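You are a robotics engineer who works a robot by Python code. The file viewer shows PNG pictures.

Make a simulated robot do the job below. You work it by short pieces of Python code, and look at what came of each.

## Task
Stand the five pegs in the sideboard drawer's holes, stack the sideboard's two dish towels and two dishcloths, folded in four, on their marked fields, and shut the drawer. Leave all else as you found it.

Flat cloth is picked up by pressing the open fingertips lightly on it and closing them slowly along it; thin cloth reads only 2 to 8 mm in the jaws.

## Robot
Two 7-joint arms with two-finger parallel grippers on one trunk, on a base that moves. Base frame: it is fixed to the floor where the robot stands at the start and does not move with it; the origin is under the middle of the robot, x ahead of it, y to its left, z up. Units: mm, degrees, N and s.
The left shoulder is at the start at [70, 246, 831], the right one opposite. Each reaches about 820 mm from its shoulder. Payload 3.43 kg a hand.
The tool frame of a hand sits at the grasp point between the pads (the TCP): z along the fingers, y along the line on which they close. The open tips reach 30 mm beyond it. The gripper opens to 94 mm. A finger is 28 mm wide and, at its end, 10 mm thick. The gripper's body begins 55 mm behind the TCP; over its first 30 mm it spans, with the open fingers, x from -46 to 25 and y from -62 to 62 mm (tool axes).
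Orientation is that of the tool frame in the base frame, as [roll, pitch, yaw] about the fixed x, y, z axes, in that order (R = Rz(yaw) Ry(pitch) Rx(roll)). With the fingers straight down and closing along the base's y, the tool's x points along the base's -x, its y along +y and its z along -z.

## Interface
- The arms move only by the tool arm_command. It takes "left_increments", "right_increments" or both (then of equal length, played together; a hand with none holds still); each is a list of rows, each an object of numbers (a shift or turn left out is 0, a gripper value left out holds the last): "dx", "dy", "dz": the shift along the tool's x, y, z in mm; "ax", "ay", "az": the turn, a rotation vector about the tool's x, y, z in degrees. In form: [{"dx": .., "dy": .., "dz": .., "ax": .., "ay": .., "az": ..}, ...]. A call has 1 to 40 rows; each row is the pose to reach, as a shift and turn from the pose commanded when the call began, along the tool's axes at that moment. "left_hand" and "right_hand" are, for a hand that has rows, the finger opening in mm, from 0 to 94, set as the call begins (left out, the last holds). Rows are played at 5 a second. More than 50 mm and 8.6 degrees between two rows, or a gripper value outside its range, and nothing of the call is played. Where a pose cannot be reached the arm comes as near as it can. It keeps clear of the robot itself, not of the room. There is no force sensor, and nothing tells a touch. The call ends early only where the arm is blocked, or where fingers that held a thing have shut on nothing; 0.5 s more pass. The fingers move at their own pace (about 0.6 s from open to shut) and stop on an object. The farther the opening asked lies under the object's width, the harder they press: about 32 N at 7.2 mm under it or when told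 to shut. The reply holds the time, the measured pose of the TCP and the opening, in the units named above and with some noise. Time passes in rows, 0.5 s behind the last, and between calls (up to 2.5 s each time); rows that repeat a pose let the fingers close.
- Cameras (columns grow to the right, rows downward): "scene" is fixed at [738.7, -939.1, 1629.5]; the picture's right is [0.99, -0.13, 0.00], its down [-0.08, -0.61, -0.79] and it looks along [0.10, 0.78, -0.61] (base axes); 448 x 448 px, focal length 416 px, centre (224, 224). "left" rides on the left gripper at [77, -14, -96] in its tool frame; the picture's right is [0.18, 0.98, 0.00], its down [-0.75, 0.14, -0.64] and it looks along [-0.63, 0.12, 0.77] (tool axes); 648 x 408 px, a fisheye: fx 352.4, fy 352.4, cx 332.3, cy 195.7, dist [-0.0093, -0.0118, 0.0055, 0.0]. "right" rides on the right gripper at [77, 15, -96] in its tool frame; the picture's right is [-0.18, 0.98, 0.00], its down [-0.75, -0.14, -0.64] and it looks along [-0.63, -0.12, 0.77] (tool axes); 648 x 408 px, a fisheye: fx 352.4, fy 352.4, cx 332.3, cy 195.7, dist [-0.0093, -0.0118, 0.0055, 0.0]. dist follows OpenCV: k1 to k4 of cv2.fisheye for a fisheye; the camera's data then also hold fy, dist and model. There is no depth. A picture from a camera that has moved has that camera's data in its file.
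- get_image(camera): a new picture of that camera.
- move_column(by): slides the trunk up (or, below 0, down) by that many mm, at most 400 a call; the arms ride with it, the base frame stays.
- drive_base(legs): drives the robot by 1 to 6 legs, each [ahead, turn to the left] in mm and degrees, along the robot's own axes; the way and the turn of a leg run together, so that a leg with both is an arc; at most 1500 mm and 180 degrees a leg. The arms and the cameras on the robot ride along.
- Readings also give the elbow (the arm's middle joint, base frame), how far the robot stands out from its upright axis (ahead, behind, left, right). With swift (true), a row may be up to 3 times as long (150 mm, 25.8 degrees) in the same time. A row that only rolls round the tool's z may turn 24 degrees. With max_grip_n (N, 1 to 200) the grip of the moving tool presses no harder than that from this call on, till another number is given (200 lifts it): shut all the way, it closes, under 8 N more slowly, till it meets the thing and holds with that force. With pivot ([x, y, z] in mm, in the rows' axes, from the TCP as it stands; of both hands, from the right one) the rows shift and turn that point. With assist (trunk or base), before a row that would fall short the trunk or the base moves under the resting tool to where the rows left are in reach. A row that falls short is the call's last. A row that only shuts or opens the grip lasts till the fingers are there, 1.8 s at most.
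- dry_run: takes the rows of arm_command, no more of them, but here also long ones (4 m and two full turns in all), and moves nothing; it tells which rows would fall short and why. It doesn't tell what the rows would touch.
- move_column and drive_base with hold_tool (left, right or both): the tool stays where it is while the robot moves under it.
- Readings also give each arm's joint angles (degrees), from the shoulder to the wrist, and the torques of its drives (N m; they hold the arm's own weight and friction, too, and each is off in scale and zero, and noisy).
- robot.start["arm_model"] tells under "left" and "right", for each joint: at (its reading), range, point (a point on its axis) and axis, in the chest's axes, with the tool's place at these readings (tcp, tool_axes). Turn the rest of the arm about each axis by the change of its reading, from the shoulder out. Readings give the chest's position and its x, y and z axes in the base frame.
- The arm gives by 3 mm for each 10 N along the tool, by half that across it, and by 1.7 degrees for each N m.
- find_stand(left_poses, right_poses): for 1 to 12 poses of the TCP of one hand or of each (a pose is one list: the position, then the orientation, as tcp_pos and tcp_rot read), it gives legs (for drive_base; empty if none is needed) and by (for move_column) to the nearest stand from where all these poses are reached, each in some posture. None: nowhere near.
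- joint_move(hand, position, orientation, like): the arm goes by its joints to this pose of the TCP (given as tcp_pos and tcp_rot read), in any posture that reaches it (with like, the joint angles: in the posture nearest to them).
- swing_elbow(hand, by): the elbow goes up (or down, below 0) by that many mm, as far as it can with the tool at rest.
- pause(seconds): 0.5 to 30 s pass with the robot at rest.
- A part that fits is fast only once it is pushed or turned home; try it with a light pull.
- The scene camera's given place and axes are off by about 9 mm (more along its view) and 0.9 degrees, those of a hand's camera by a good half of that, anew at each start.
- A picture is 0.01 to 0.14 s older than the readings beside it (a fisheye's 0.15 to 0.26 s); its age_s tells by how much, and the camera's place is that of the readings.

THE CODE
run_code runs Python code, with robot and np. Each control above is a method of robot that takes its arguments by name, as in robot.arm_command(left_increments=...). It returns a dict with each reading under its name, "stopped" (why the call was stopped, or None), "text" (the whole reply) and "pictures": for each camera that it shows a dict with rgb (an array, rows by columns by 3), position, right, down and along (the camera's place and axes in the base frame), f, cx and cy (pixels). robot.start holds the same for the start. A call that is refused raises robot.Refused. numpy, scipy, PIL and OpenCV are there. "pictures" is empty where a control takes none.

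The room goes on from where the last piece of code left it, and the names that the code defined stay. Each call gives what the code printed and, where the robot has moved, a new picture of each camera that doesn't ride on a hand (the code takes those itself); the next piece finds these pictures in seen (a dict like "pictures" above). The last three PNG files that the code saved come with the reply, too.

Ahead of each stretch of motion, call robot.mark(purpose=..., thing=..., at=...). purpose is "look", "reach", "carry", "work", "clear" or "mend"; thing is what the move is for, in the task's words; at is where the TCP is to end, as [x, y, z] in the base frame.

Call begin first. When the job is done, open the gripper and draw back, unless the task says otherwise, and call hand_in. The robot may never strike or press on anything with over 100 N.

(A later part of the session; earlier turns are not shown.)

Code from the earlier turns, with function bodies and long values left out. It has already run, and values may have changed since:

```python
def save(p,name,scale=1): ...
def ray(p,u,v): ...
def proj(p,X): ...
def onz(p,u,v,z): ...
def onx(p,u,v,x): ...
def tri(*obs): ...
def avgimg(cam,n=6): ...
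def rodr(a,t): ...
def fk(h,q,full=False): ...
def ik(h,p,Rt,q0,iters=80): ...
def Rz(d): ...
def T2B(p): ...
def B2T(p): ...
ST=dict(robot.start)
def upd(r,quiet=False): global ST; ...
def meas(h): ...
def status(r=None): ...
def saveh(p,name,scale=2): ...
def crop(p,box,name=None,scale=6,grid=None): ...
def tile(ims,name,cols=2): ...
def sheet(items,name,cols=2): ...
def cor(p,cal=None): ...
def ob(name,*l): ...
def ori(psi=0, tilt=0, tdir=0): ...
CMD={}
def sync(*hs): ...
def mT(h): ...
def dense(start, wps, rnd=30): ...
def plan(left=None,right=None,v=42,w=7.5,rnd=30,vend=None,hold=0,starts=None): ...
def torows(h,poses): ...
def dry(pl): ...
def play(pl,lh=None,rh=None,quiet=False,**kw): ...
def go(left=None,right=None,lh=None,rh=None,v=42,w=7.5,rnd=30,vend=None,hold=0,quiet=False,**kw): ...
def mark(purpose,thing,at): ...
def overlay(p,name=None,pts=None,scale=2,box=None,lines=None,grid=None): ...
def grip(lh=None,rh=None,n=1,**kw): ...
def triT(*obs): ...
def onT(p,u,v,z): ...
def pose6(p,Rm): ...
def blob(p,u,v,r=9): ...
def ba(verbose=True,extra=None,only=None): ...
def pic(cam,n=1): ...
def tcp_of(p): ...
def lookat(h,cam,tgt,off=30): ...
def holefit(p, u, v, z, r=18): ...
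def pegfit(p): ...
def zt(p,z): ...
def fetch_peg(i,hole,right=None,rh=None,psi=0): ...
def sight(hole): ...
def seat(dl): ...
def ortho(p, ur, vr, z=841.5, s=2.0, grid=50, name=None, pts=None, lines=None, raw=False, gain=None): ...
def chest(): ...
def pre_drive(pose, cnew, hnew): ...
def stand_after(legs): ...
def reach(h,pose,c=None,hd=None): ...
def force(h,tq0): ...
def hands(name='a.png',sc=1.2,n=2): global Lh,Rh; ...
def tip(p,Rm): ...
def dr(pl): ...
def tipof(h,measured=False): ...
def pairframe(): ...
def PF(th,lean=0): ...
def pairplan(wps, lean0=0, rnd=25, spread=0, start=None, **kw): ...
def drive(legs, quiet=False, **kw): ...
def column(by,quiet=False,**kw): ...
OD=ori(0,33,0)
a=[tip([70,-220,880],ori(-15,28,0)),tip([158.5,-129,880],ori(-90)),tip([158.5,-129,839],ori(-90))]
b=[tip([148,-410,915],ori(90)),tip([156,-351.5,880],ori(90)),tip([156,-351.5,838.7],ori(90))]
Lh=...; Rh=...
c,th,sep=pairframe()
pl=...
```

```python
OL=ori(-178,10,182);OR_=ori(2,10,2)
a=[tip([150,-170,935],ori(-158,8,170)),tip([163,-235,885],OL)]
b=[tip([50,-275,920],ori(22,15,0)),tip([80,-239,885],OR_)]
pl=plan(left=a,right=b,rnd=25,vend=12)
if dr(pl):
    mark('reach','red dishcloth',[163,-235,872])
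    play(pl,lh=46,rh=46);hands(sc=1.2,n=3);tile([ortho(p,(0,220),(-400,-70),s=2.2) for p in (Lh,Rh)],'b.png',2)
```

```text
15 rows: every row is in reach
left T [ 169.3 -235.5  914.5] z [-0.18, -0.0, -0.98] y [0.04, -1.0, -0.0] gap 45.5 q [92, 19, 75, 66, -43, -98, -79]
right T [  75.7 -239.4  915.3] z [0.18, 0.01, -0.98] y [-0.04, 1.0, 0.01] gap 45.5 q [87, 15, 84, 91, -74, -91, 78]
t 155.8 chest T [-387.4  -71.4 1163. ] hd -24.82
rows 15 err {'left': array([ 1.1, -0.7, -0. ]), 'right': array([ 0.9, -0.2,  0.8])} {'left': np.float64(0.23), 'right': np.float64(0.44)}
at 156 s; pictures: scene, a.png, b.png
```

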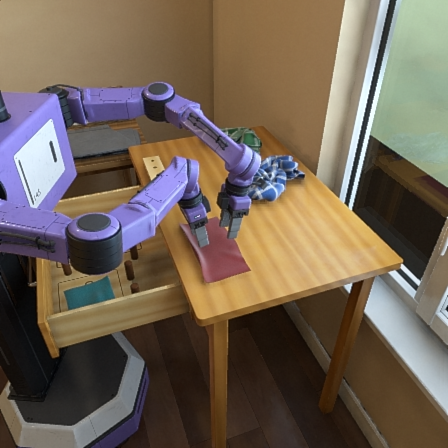

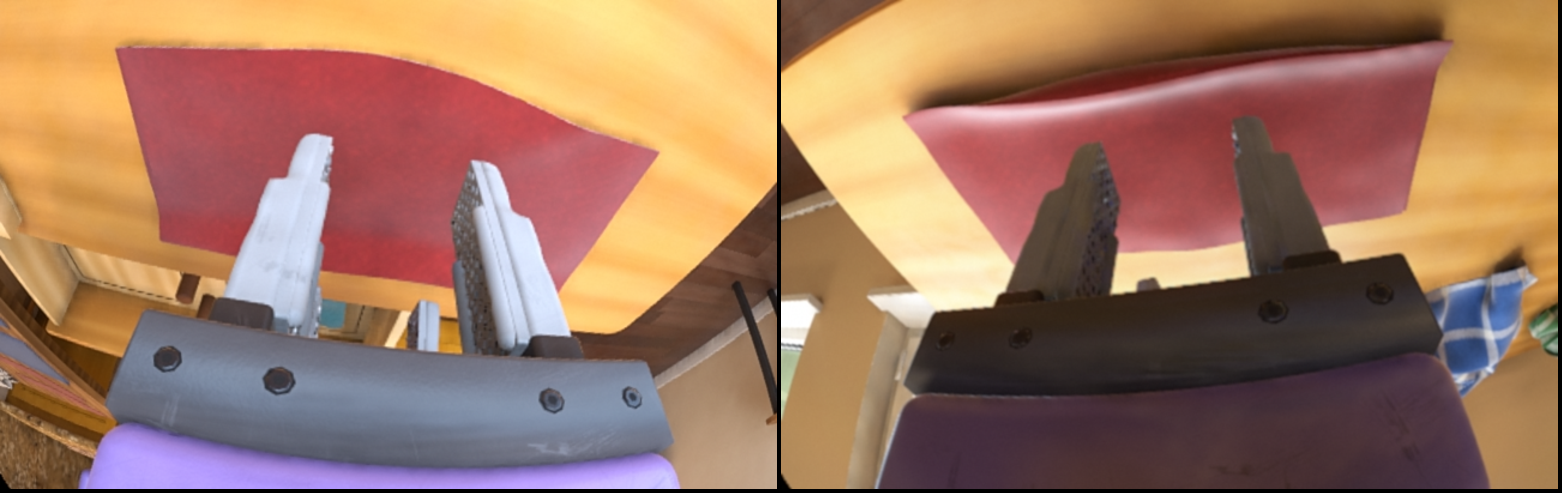

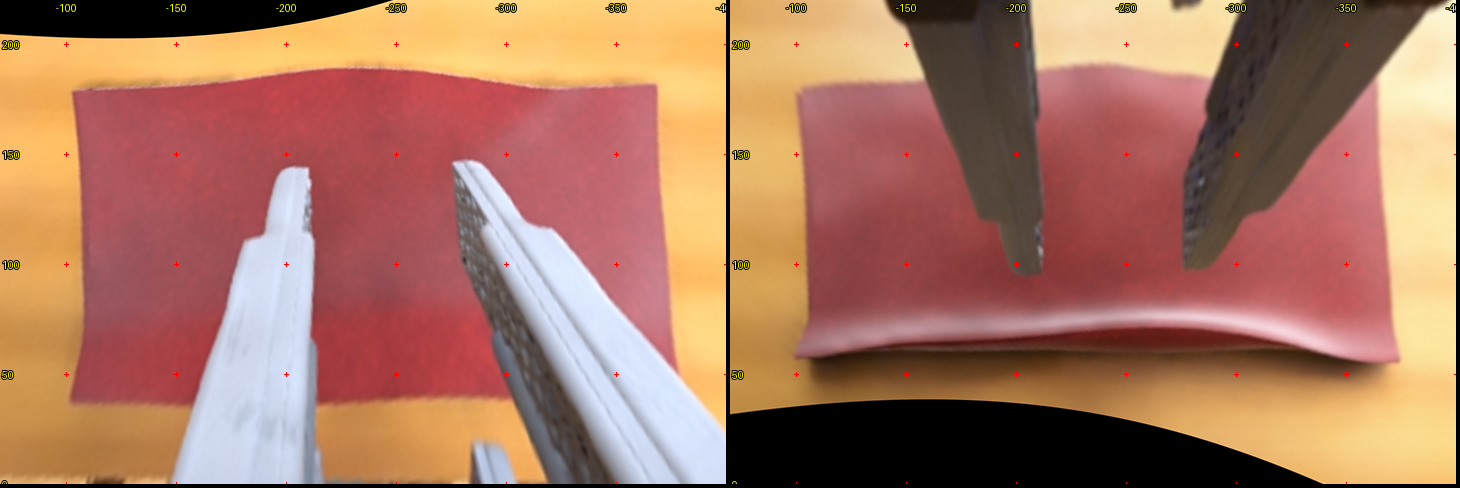

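```python
a=[tip([163,-235,858],OL),tip([163,-235,851],OL),tip([163,-235,842.3],OL)]
b=[tip([94,-238,847.5],OR_),tip([70,-239,846.8],OR_),tip([70,-239,842.5],OR_)]
go(left=a,right=b,v=14,rnd=3,vend=3)
hands('c.png',1.0)
```

```text
left T [ 168.8 -235.8  874.2] z [-0.17, -0.01, -0.98] y [0.04, -1.0, -0.0] gap 45.5 q [89, 18, 74, 63, -46, -93, -82]
right T [  65.2 -239.1  873.9] z [0.18, 0.01, -0.98] y [-0.04, 1.0, 0.0] gap 45.5 q [84, 15, 81, 92, -80, -87, 78]
t 157.7 chest T [-388.3  -71.  1161.5] hd -24.82
rows 8 err {'left': array([ 0.6, -1. ,  2.4]), 'right': array([0.4, 0.1, 1.9])} {'left': np.float64(0.3), 'right': np.float64(0.49)}
at 158 s; pictures: scene, c.png
```

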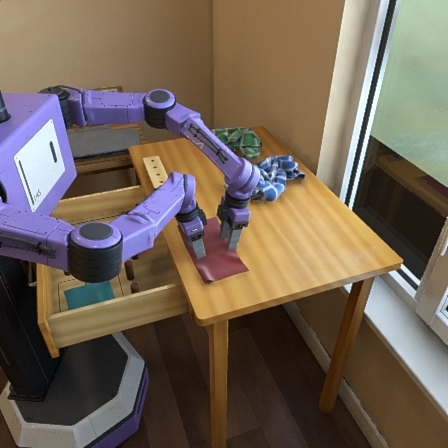

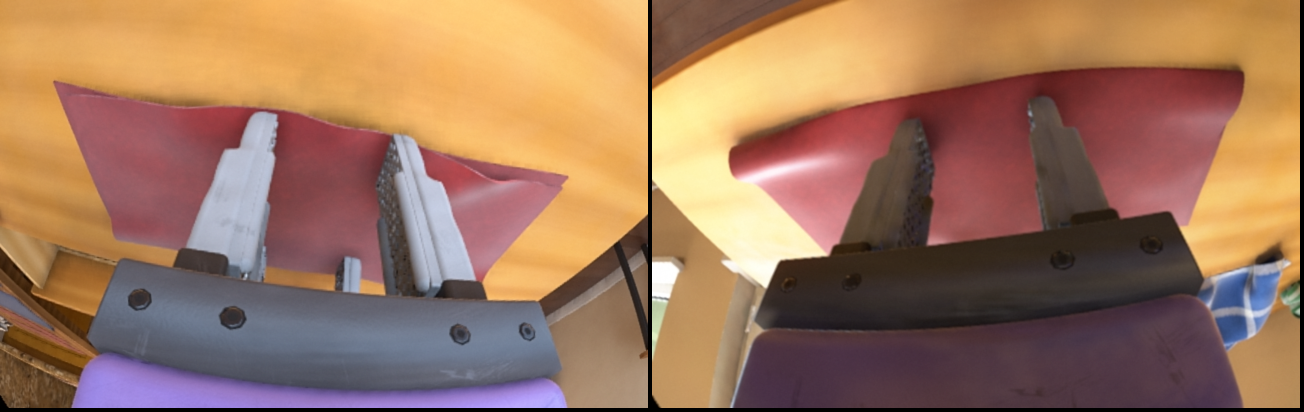

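```python
tile([ortho(p,(0,220),(-400,-70),z=843,s=2.2) for p in (Lh,Rh)],'b.png',2)
```

```text
at 158 s; pictures: b.png
```

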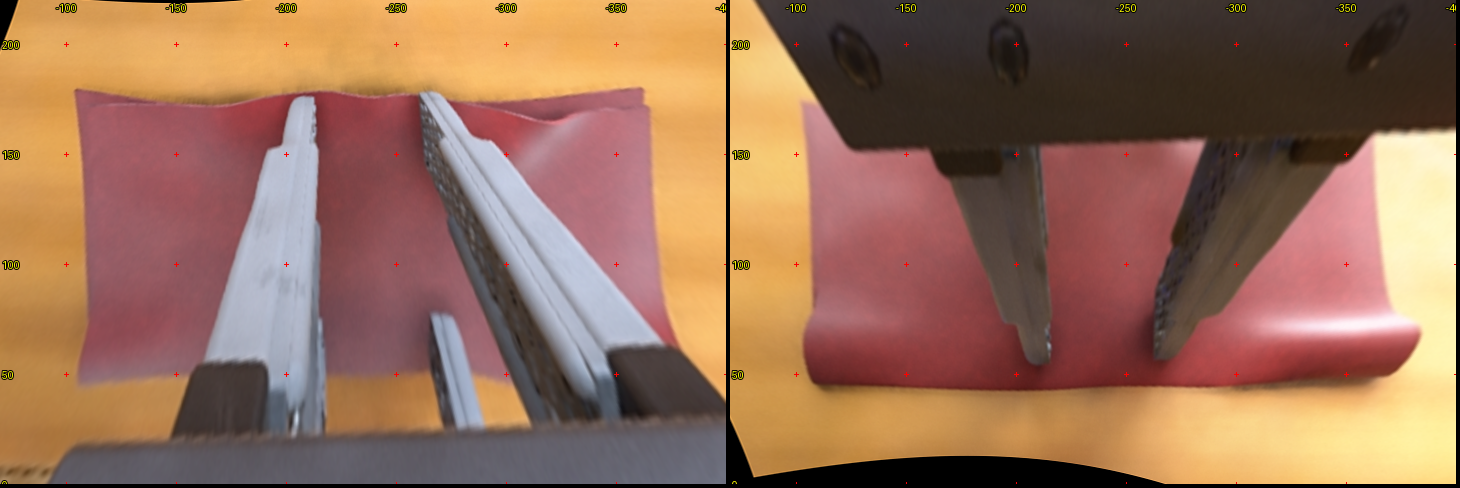

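```python
mark('reach','red dishcloth',[155,-235,872])
play({'left':[tip([163,-235,851],OL),tip([155,-235,850],OL),tip([155,-235,842.2],OL)]},quiet=True)
mark('work','red dishcloth',[155,-235,872])
r=grip(lh=0,rh=0,n=1,max_grip_n=20)
hands(sc=1.0,n=2)
```

```text
left T [ 160.2 -236.   874.8] z [-0.17, -0.01, -0.99] y [0.04, -1.0, 0.01] gap 2.6 q [88, 19, 74, 66, -48, -92, -81]
right T [  64.7 -238.4  873.7] z [0.18, 0.01, -0.98] y [-0.03, 1.0, 0.0] gap 2.2 q [83, 15, 82, 92, -80, -87, 79]
t 161.4 chest T [-388.4  -71.2 1162.5] hd -24.82
rows 1 err {'left': array([ 0. , -1.2,  3.1]), 'right': array([-0.1,  0.8,  1.7])} {'left': np.float64(0.45), 'right': np.float64(0.56)}
at 161 s; pictures: scene, a.png
```

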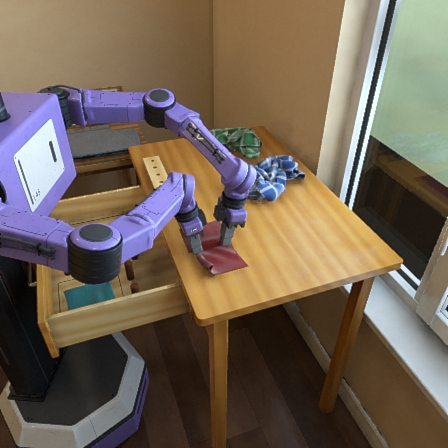

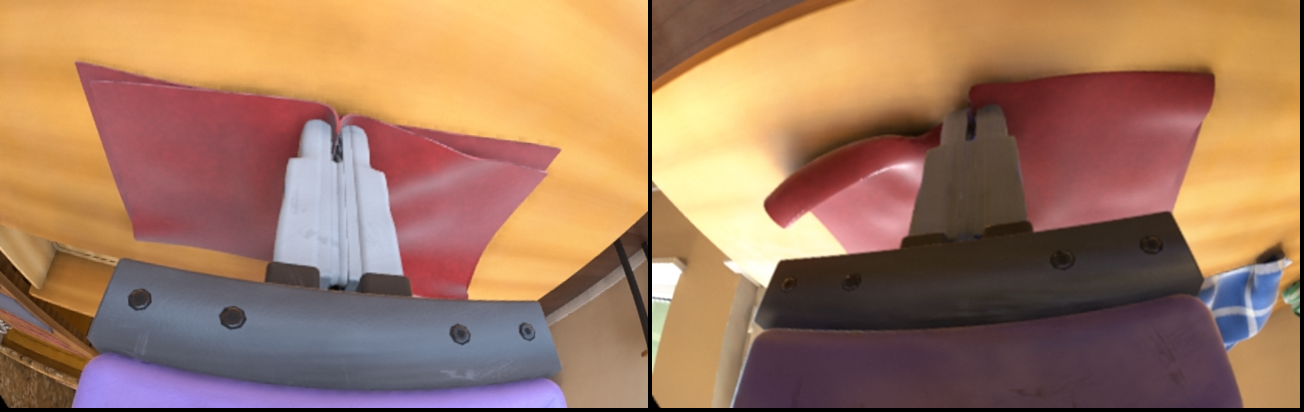

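```python
Lh=pic('left',5);Rh=pic('right',5)
def bright(p,gam=0.6):
    q=dict(p);q['rgb']=(255*(p['rgb']/255.)**gam).astype(np.uint8);return q
sheet([(bright(Lh,.8),(290,90,390,180),7),(bright(Rh),(270,70,370,160),7)],'a.png')
tile([ortho(p,(0,220),(-400,-70),z=843,s=2.2) for p in (Lh,Rh)],'b.png',2)
```

```text
at 161 s; pictures: a.png, b.png
```

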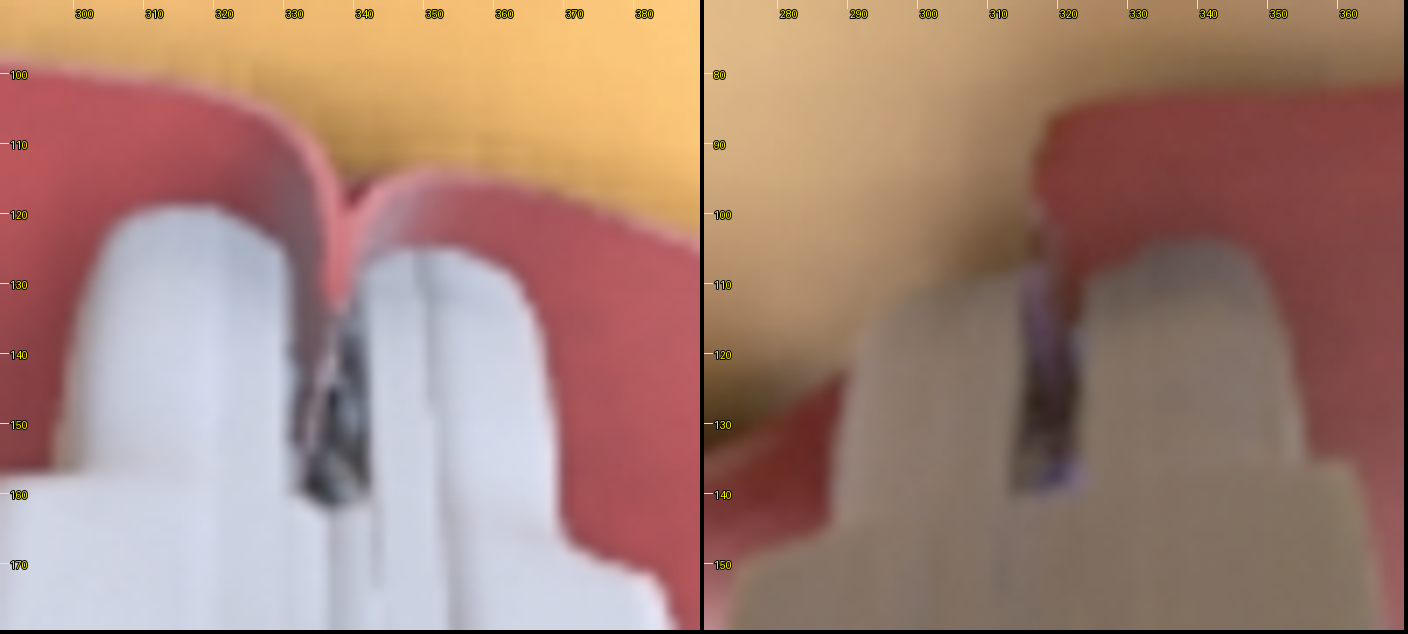

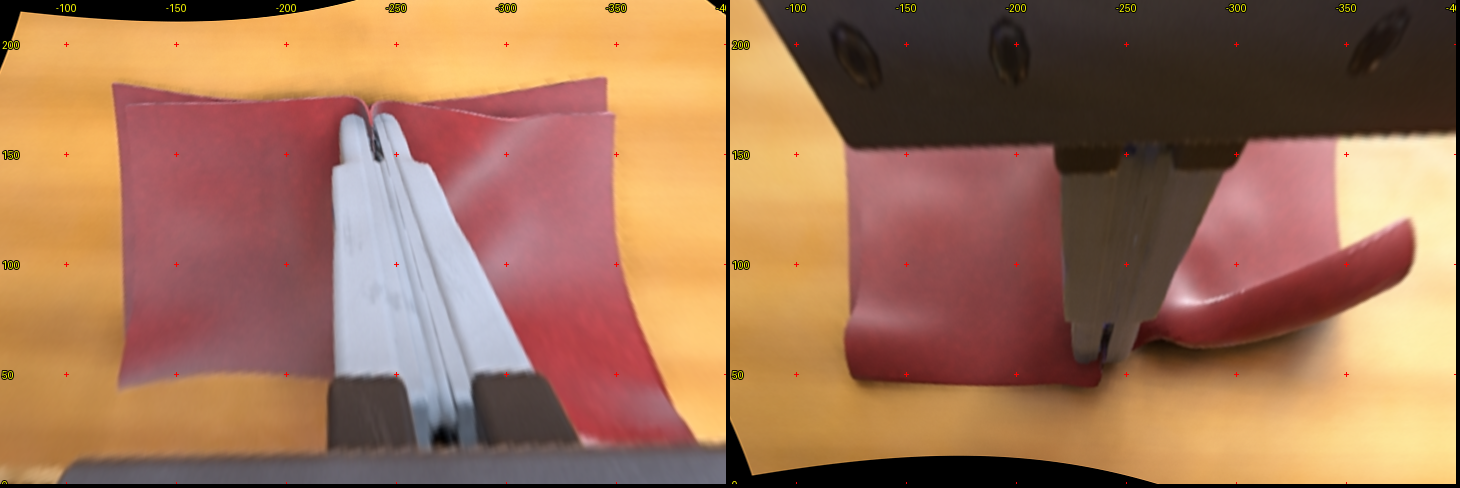

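```python
c,th,sep=pairframe();print(c,th,sep)
pl=pairplan([(zt(c,968),th,0)],spread=1.0,v=22,vend=8)
mark('carry','red dishcloth',[-209,-177,745])
r=play(pl)
hands(n=2);S24=pic('scene',4);crop(S24,(150,160,290,300),'b.png',5,10)
```

```text
[ 112.5 -237.   842.4] -87.3057157101439 85.09459442291266
left T [ 161.1 -235.6  997.2] z [-0.17, -0.01, -0.98] y [0.04, -1.0, 0.0] gap 2.6 q [101, 20, 76, 69, -34, -106, -73]
right T [  65.2 -239.1  998.8] z [0.18, 0.01, -0.98] y [-0.03, 1.0, 0.01] gap 2.2 q [96, 16, 88, 95, -62, -99, 83]
t 163.6 chest T [-387.4  -71.3 1161.4] hd -24.82
rows 8 err {'left': array([ 0.4, -0.8, -0.2]), 'right': array([0.9, 0.1, 1.1])} {'left': np.float64(0.15), 'right': np.float64(0.52)}
at 164 s; pictures: scene, a.png, b.png
```

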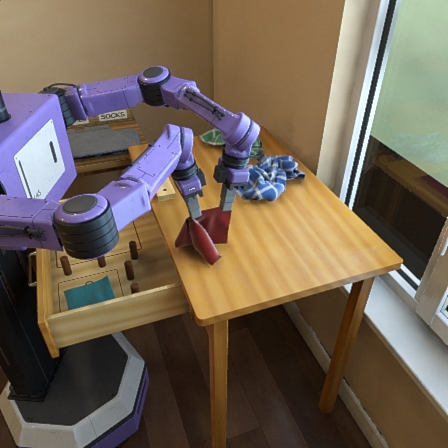

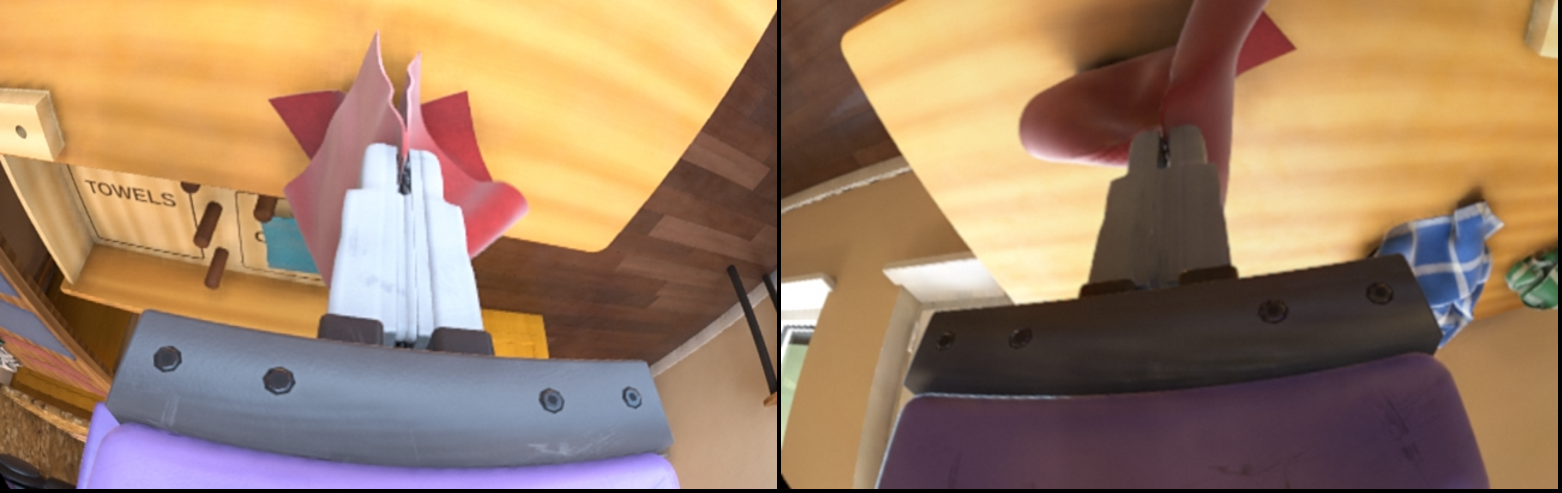

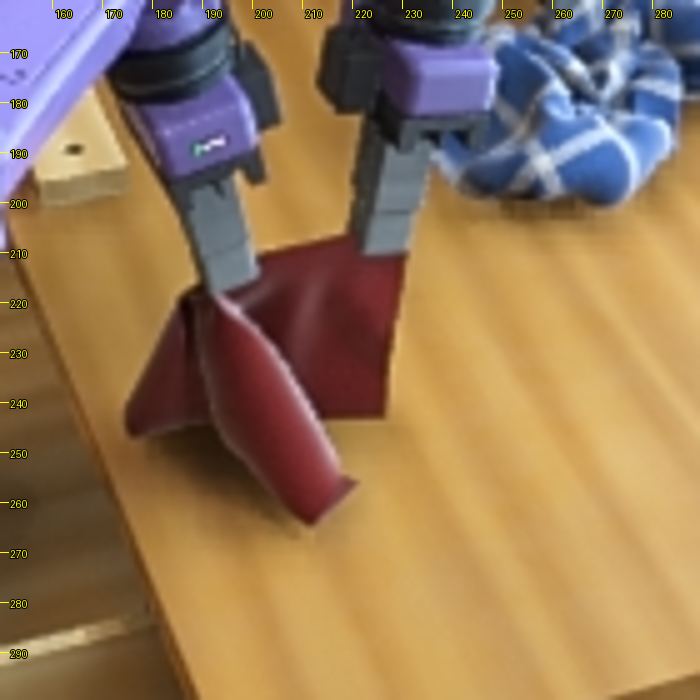

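```python
pl=pairplan([([115,-245,1040],th+15,0),([140,-320,1060],0,0)],v=36,vend=8,rnd=40)
if dr(pl):
    mark('mend','red dishcloth',[140,-320,1090])
    r=play(pl)
    hands(n=2);S24=pic('scene',4);crop(S24,(170,130,330,300),'b.png',4,10)
```

```text
15 rows: every row is in reach
left T [ 140.6 -273.7 1089.1] z [0.0, -0.18, -0.98] y [1.0, -0.01, 0.0] gap 2.6 q [124, 17, 61, 78, -27, -85, 8]
right T [ 139.7 -368.6 1090.1] z [0.01, 0.18, -0.98] y [-1.0, 0.01, -0.01] gap 2.2 q [91, 10, 112, 54, -44, -132, -21]
t 168.1 chest T [-387.6  -71.4 1160.9] hd -24.82
rows 15 err {'left': array([ 0.6, -1.9, -0.3]), 'right': array([-0.3, -0.3,  0.4])} {'left': np.float64(0.4), 'right': np.float64(0.52)}
at 169 s; pictures: scene, a.png, b.png
```

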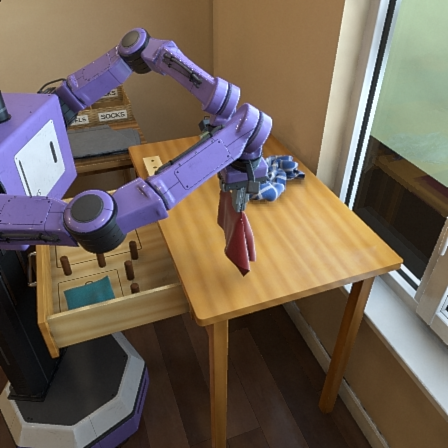

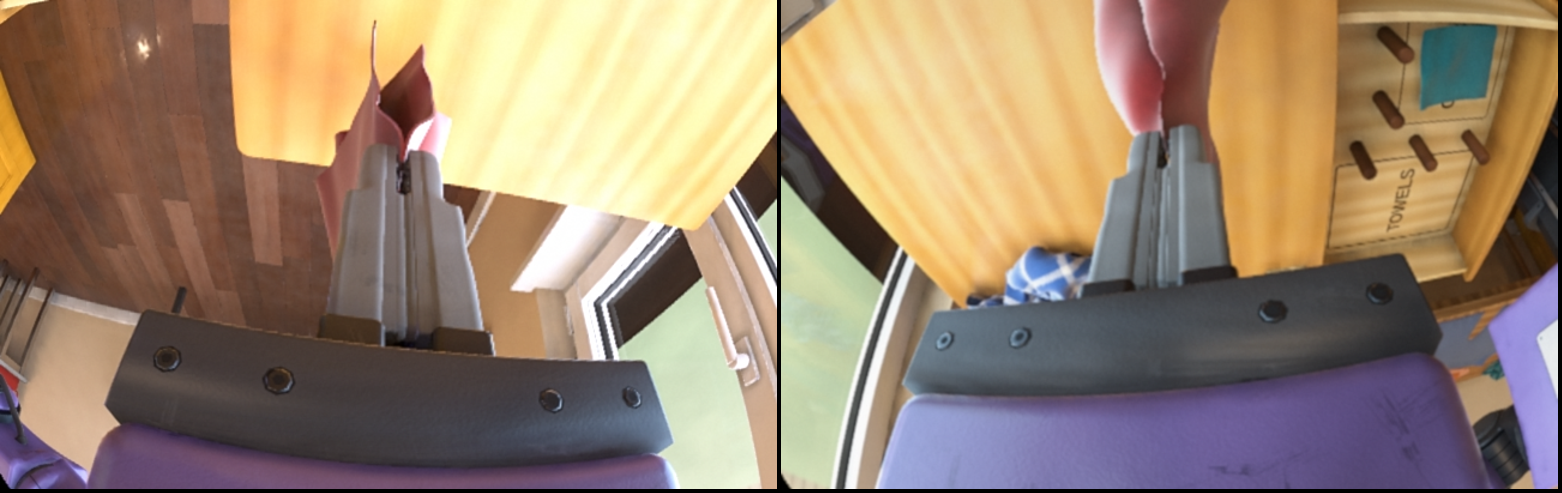

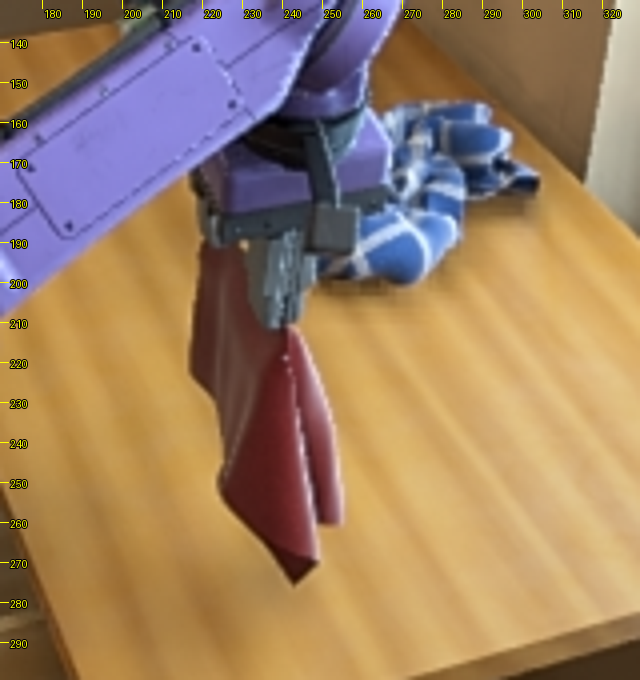

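```python
pl=pairplan([([142,-335,1015],0,0),([144,-270,975],0,0),([146,-160,945],0,0)],v=24,vend=10,rnd=25)
if dr(pl):
    mark('mend','red dishcloth',[146,-160,975])
    r=play(pl)
    hands(n=2);S24=pic('scene',4);crop(S24,(160,150,320,300),'b.png',4,10)
```

```text
12 rows: every row is in reach
left T [ 146.3 -113.2  974.4] z [0.0, -0.18, -0.98] y [1.0, -0.01, 0.01] gap 2.6 q [125, 46, 48, 108, -49, -70, 2]
right T [ 145.9 -208.2  975.8] z [0.01, 0.18, -0.98] y [-1.0, 0.01, -0.01] gap 2.2 q [80, -4, 107, 57, -63, -114, -18]
t 171.6 chest T [-387.5  -71.3 1162.3] hd -24.82
rows 12 err {'left': array([ 0.2, -1.5,  0. ]), 'right': array([-0. ,  0.1,  1.1])} {'left': np.float64(0.34), 'right': np.float64(0.5)}
at 172 s; pictures: scene, a.png, b.png
```

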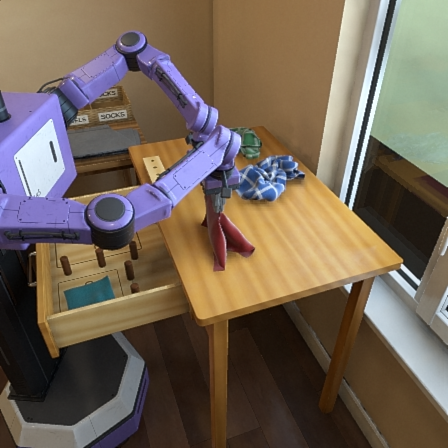

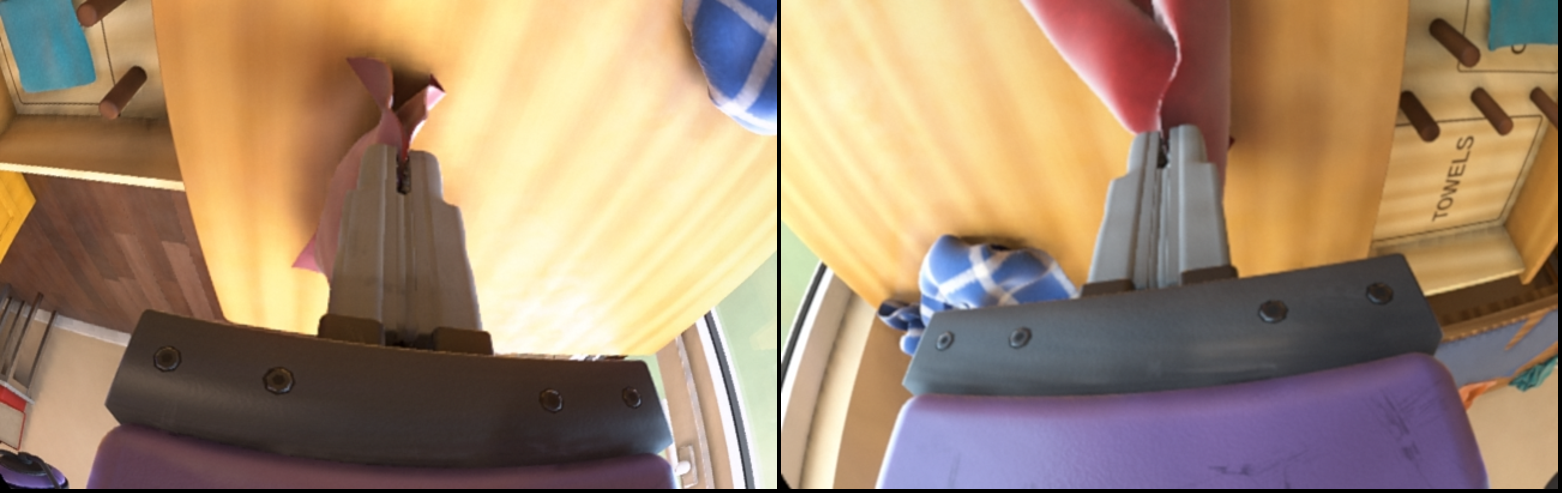

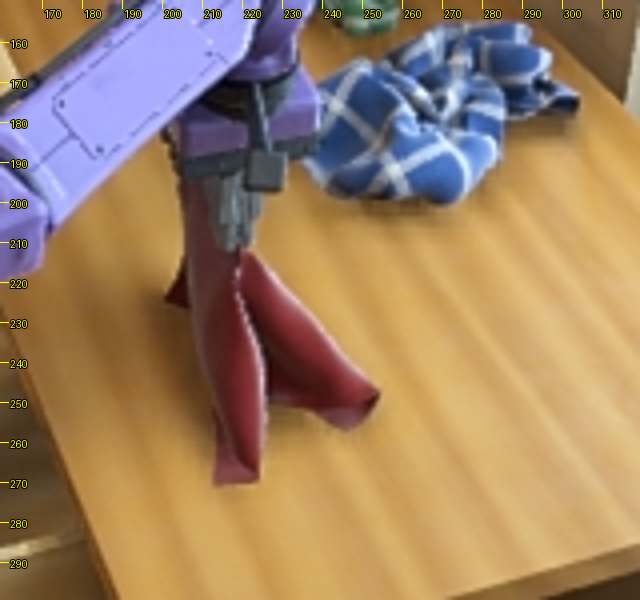

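```python
pl=pairplan([([146,-135,905],0,0),([146,-120,872],0,0)],v=20,vend=8,rnd=15)
if dr(pl):
    mark('mend','red dishcloth',[146,-120,900])
    r=play(pl,quiet=True)
    hands('c.png',sc=1.0,n=1)
    pl=plan(right=[tip([146,-175,915],ori(90,10,90)),tip([146,-310,950],ori(90,0,0))],v=30);pl['right']=[CMD['right']]+pl['right']
    r=play(pl,rh=40)
    hands(n=2);S24=pic('scene',4);crop(S24,(160,150,320,300),'b.png',4,10)
```

```text
6 rows: every row is in reach
left T [146.3 -72.5 901.4] z [0.0, -0.18, -0.98] y [1.0, -0.01, 0.0] gap 2.6 q [119, 52, 43, 110, -60, -62, -2]
right T [ 146.6 -309.6  980.7] z [0.0, 0.0, -1.0] y [-1.0, 0.0, -0.0] gap 40.3 q [83, 4, 104, 59, -62, -121, -21]
t 180.7 chest T [-387.3  -71.  1161. ] hd -24.82
rows 9 err {'right': array([0.6, 0.4, 0.7])} {'right': np.float64(0.22)}
at 181 s; pictures: scene, c.png, a.png, b.png
```

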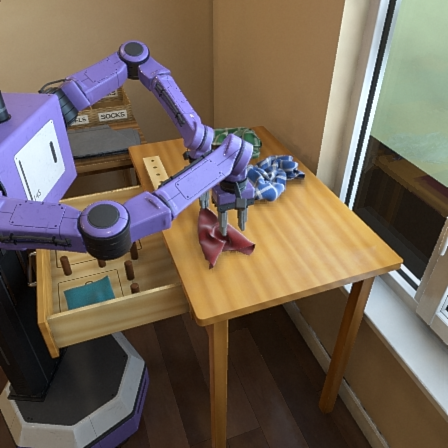

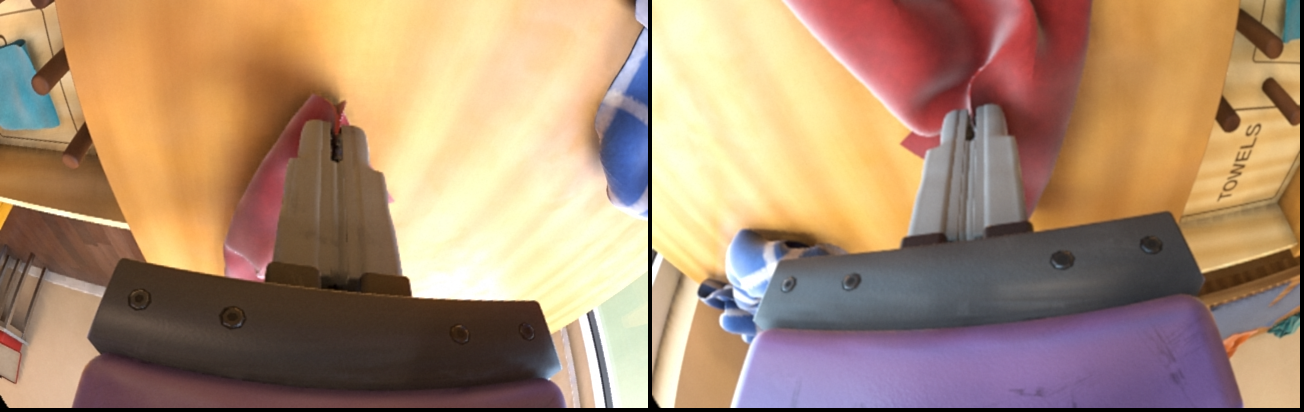

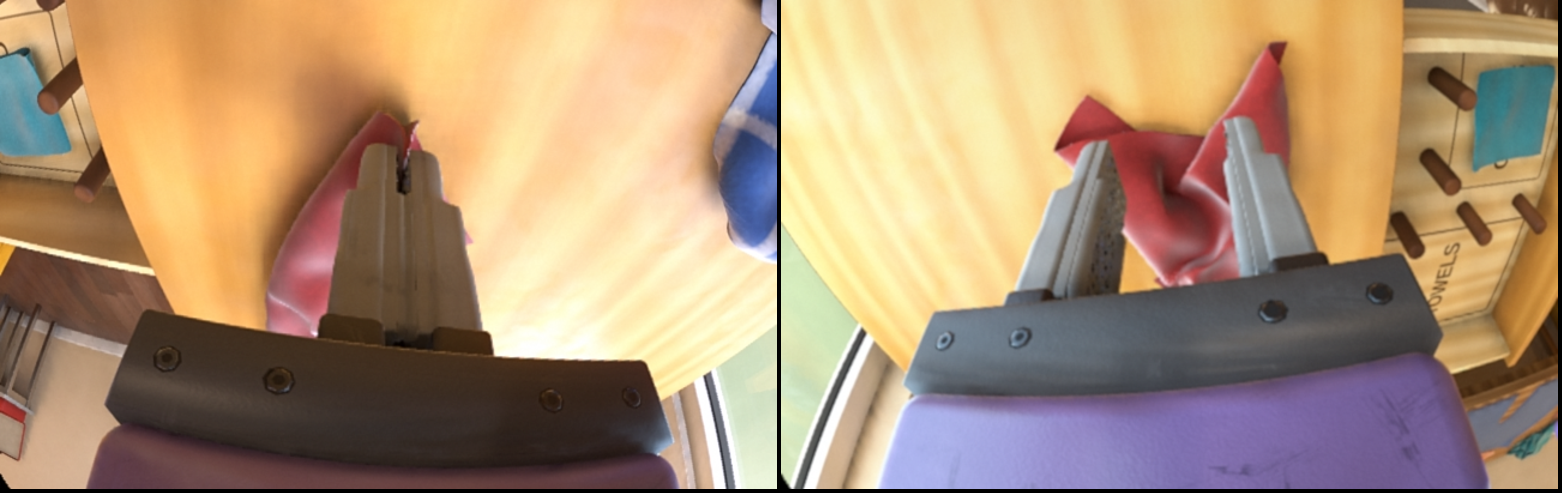

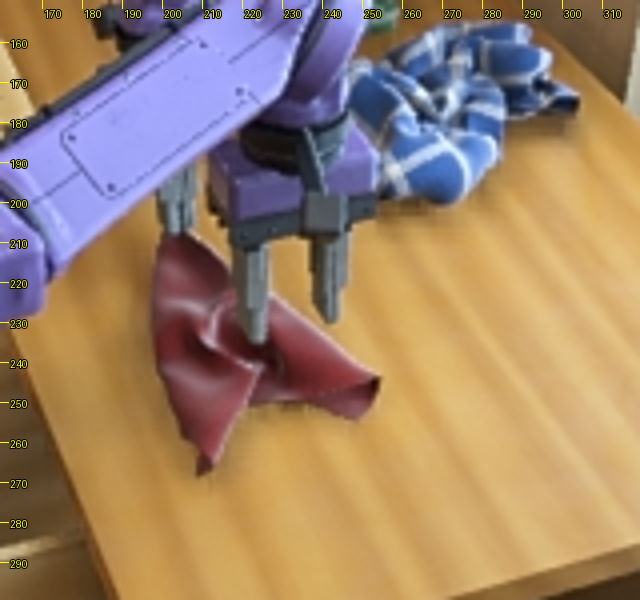

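```python
Rh=pic('right',6);S24=pic('scene',10)
crop(bright(Rh,.8),(210,20,450,250),'a.png',5,20);tile([crop(bright(S24,.8),(190,195,265,275),None,9,10),ortho(Rh,(60,280),(-340,-120),z=845,s=3)],'b.png')
```

```text
at 181 s; pictures: a.png, b.png
```

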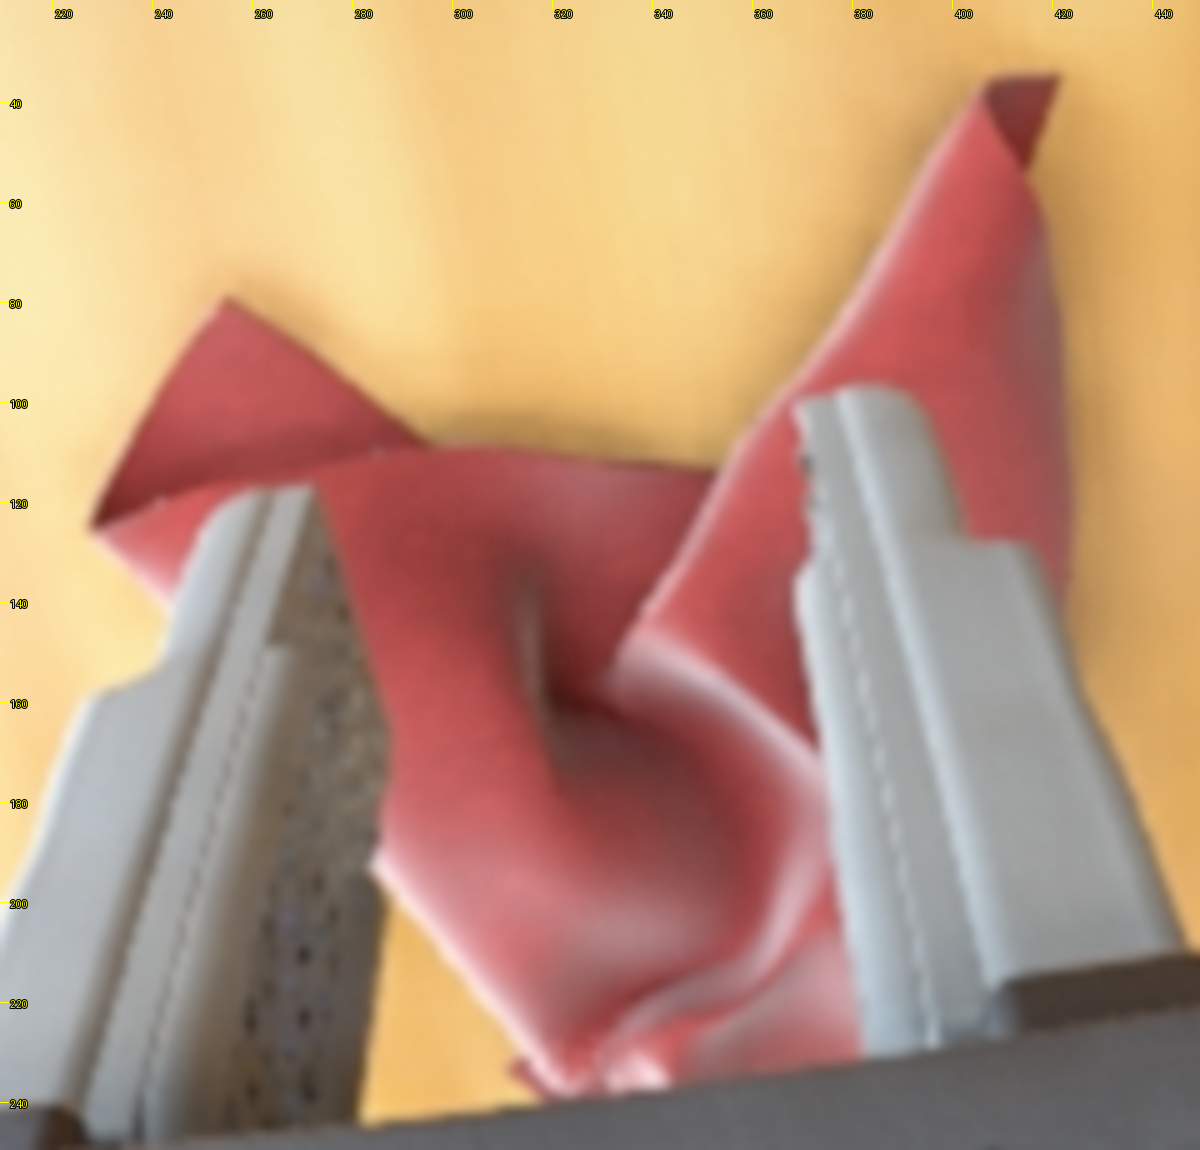

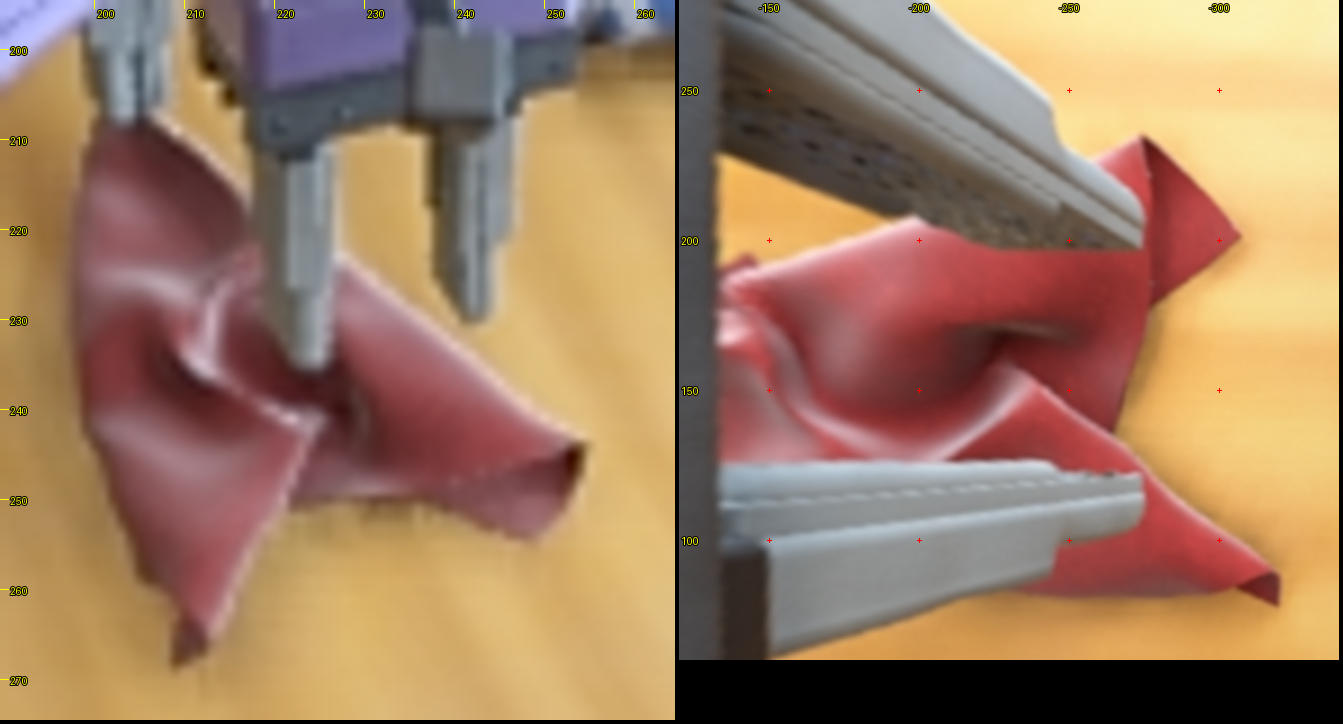

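```python
Oc=ori(68)
mark('mend','red dishcloth',[92,-303,870])
go(right=[tip([92,-303,885],Oc),tip([92,-303,838.5],Oc)],rh=46,v=25,vend=4,rnd=15)
Rh=pic('right',2);im1=overlay(Rh,None,scale=1.2)
grip(rh=0,n=1,max_grip_n=20)
Rh=pic('right',2);tile([im1,overlay(Rh,None,scale=1.2)],'a.png')
```

```text
left T [146.1 -72.7 901.5] z [0.0, -0.18, -0.98] y [1.0, -0.01, 0.01] gap 2.6 q [119, 51, 43, 110, -60, -62, -2]
right T [  93.  -302.6  869.9] z [0.0, 0.0, -1.0] y [-0.93, 0.37, -0.0] gap 46.2 q [72, 14, 98, 76, -74, -107, 2]
t 182.5 chest T [-387.6  -71.2 1162.2] hd -24.82
rows 8 err {'right': array([1. , 0.4, 1.4])} {'right': np.float64(0.37)}
left T [145.8 -72.7 901.7] z [0.0, -0.18, -0.98] y [1.0, -0.01, 0.01] gap 2.6 q [119, 51, 43, 110, -60, -62, -2]
right T [  92.5 -302.3  869.8] z [0.0, -0.0, -1.0] y [-0.93, 0.37, -0.0] gap 12.3 q [72, 14, 98, 76, -73, -108, 2]
t 184.4 chest T [-387.9  -71.2 1162.1] hd -24.82
rows 1 err {'right': array([0.5, 0.7, 1.3])} {'right': np.float64(0.2)}
at 184 s; pictures: scene, a.png
```

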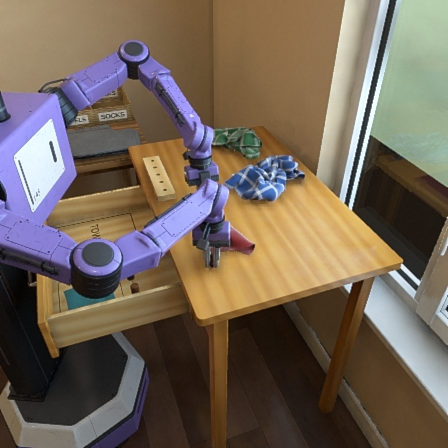

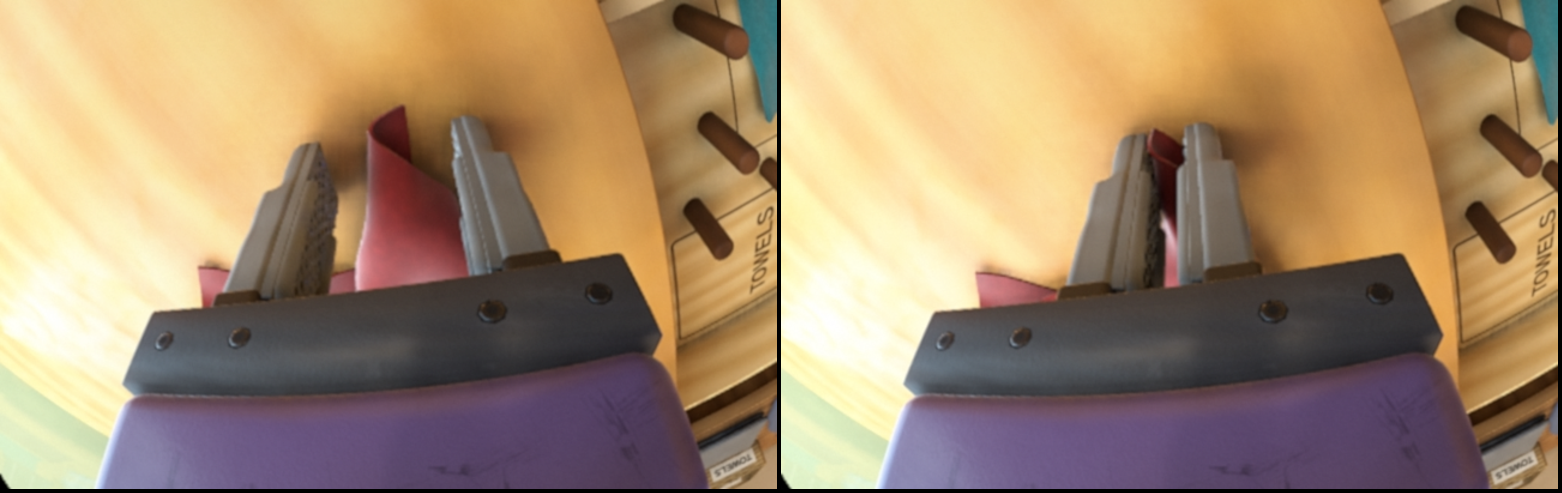

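```python
a=[tip([150,-80,950],ori(-90,6,-90)),tip([215,-100,1085],ori(-80,18,0))]
b=[tip([105,-312,935],ori(72)),tip([215,-340,1085],ori(90,20,0))]
pl=plan(left=a,right=b,v=30,vend=8)
if dr(pl):
    mark('mend','red dishcloth',b[-1][0])
    play(pl);hands(n=2);S24=pic('scene',4);crop(S24,(170,120,330,300),'b.png',4,10)
```

```text
12 rows: every row is in reach
left T [ 205.4 -101.3 1113.6] z [0.31, 0.01, -0.95] y [0.93, 0.18, 0.31] gap 2.6 q [142, 37, 46, 100, -45, -86, 18]
right T [ 204.8 -340.8 1114.2] z [0.34, 0.01, -0.94] y [-0.94, 0.0, -0.34] gap 10.3 q [92, 4, 114, 54, -74, -112, -32]
t 187.3 chest T [-387.5  -71.4 1161.9] hd -24.82
rows 12 err {'left': array([-0.4, -1.3,  0.1]), 'right': array([ 0. , -0.8,  1. ])} {'left': np.float64(0.5), 'right': np.float64(0.32)}
at 188 s; pictures: scene, a.png, b.png
```

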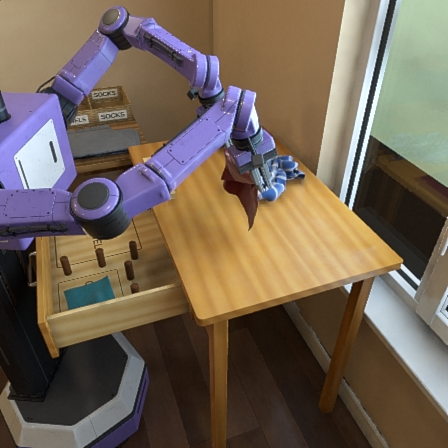

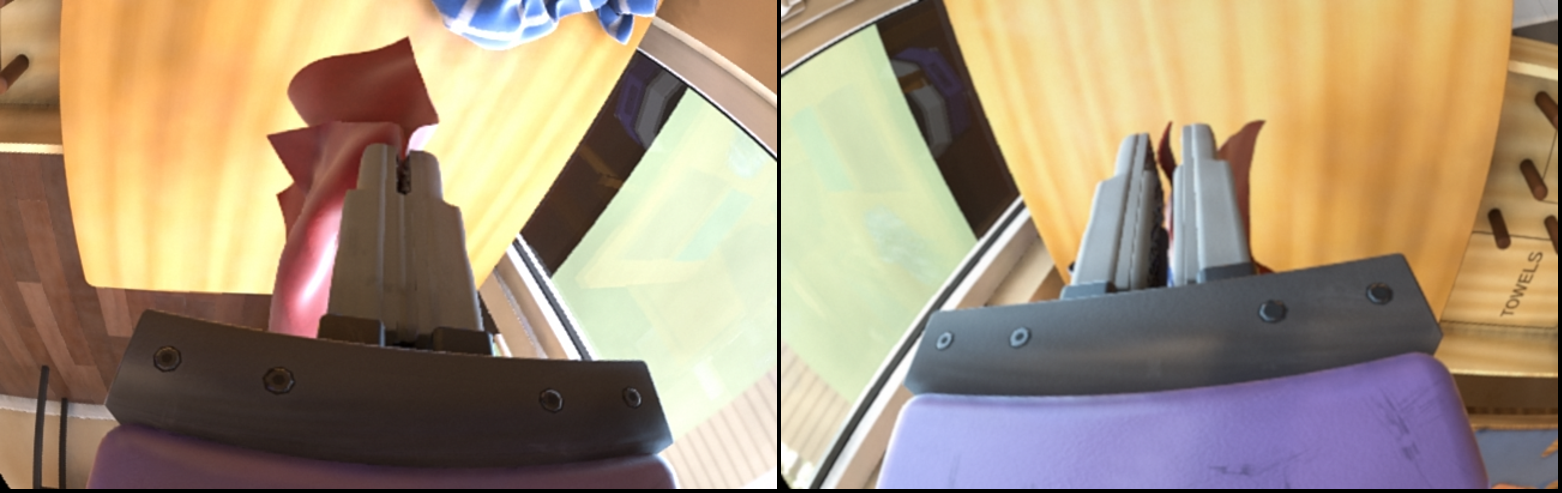

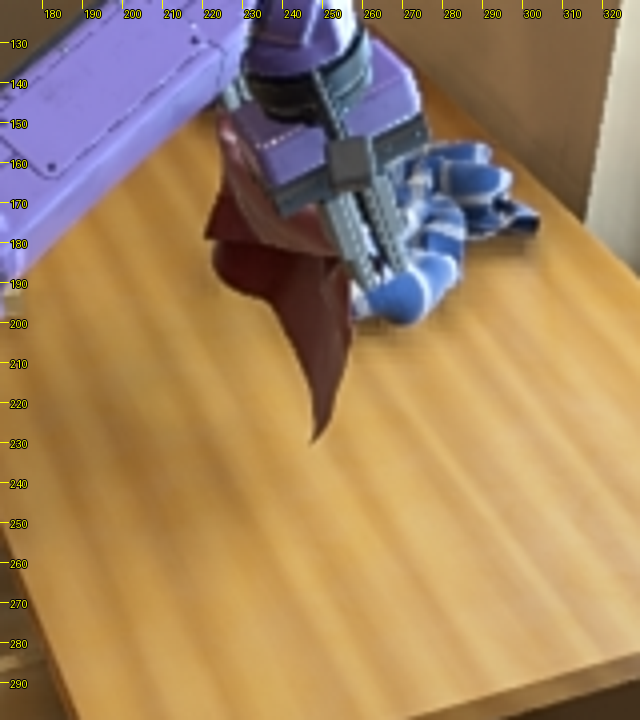

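```python
path=[(228,1062,22),(205,1030,22),(140,985,22),(70,925,22),(12,868,22)]
a=[tip([u,-100,z],ori(-75,t,0)) for u,z,t in path];b=[tip([u,-341,z],ori(90,t,0)) for u,z,t in path]
pl=plan(left=a,right=b,v=26,vend=8)
if dr(pl):
    mark('mend','red dishcloth',b[-1][0])
    play(pl);hands(n=2);S24=pic('scene',6);tile([crop(S24,(150,180,310,300),None,4,10),ortho(S24,(-20,300),(-420,-60),s=1.6)],'b.png')
```

```text
15 rows: every row is in reach
left T [   1.2 -101.3  895.1] z [0.38, 0.0, -0.93] y [0.89, 0.26, 0.37] gap 2.6 q [130, 20, 38, 137, -90, -65, 80]
right T [   1.4 -340.3  895.8] z [0.38, 0.0, -0.93] y [-0.93, -0.0, -0.38] gap 10.3 q [63, 43, 102, 119, -99, -94, -12]
t 192.4 chest T [-387.5  -71.3 1162.1] hd -24.82
rows 15 err {'left': array([ 0.4, -1.3, -0.7]), 'right': array([ 0.6,  0.7, -0. ])} {'left': np.float64(0.34), 'right': np.float64(0.17)}
at 192 s; pictures: scene, a.png, b.png
```

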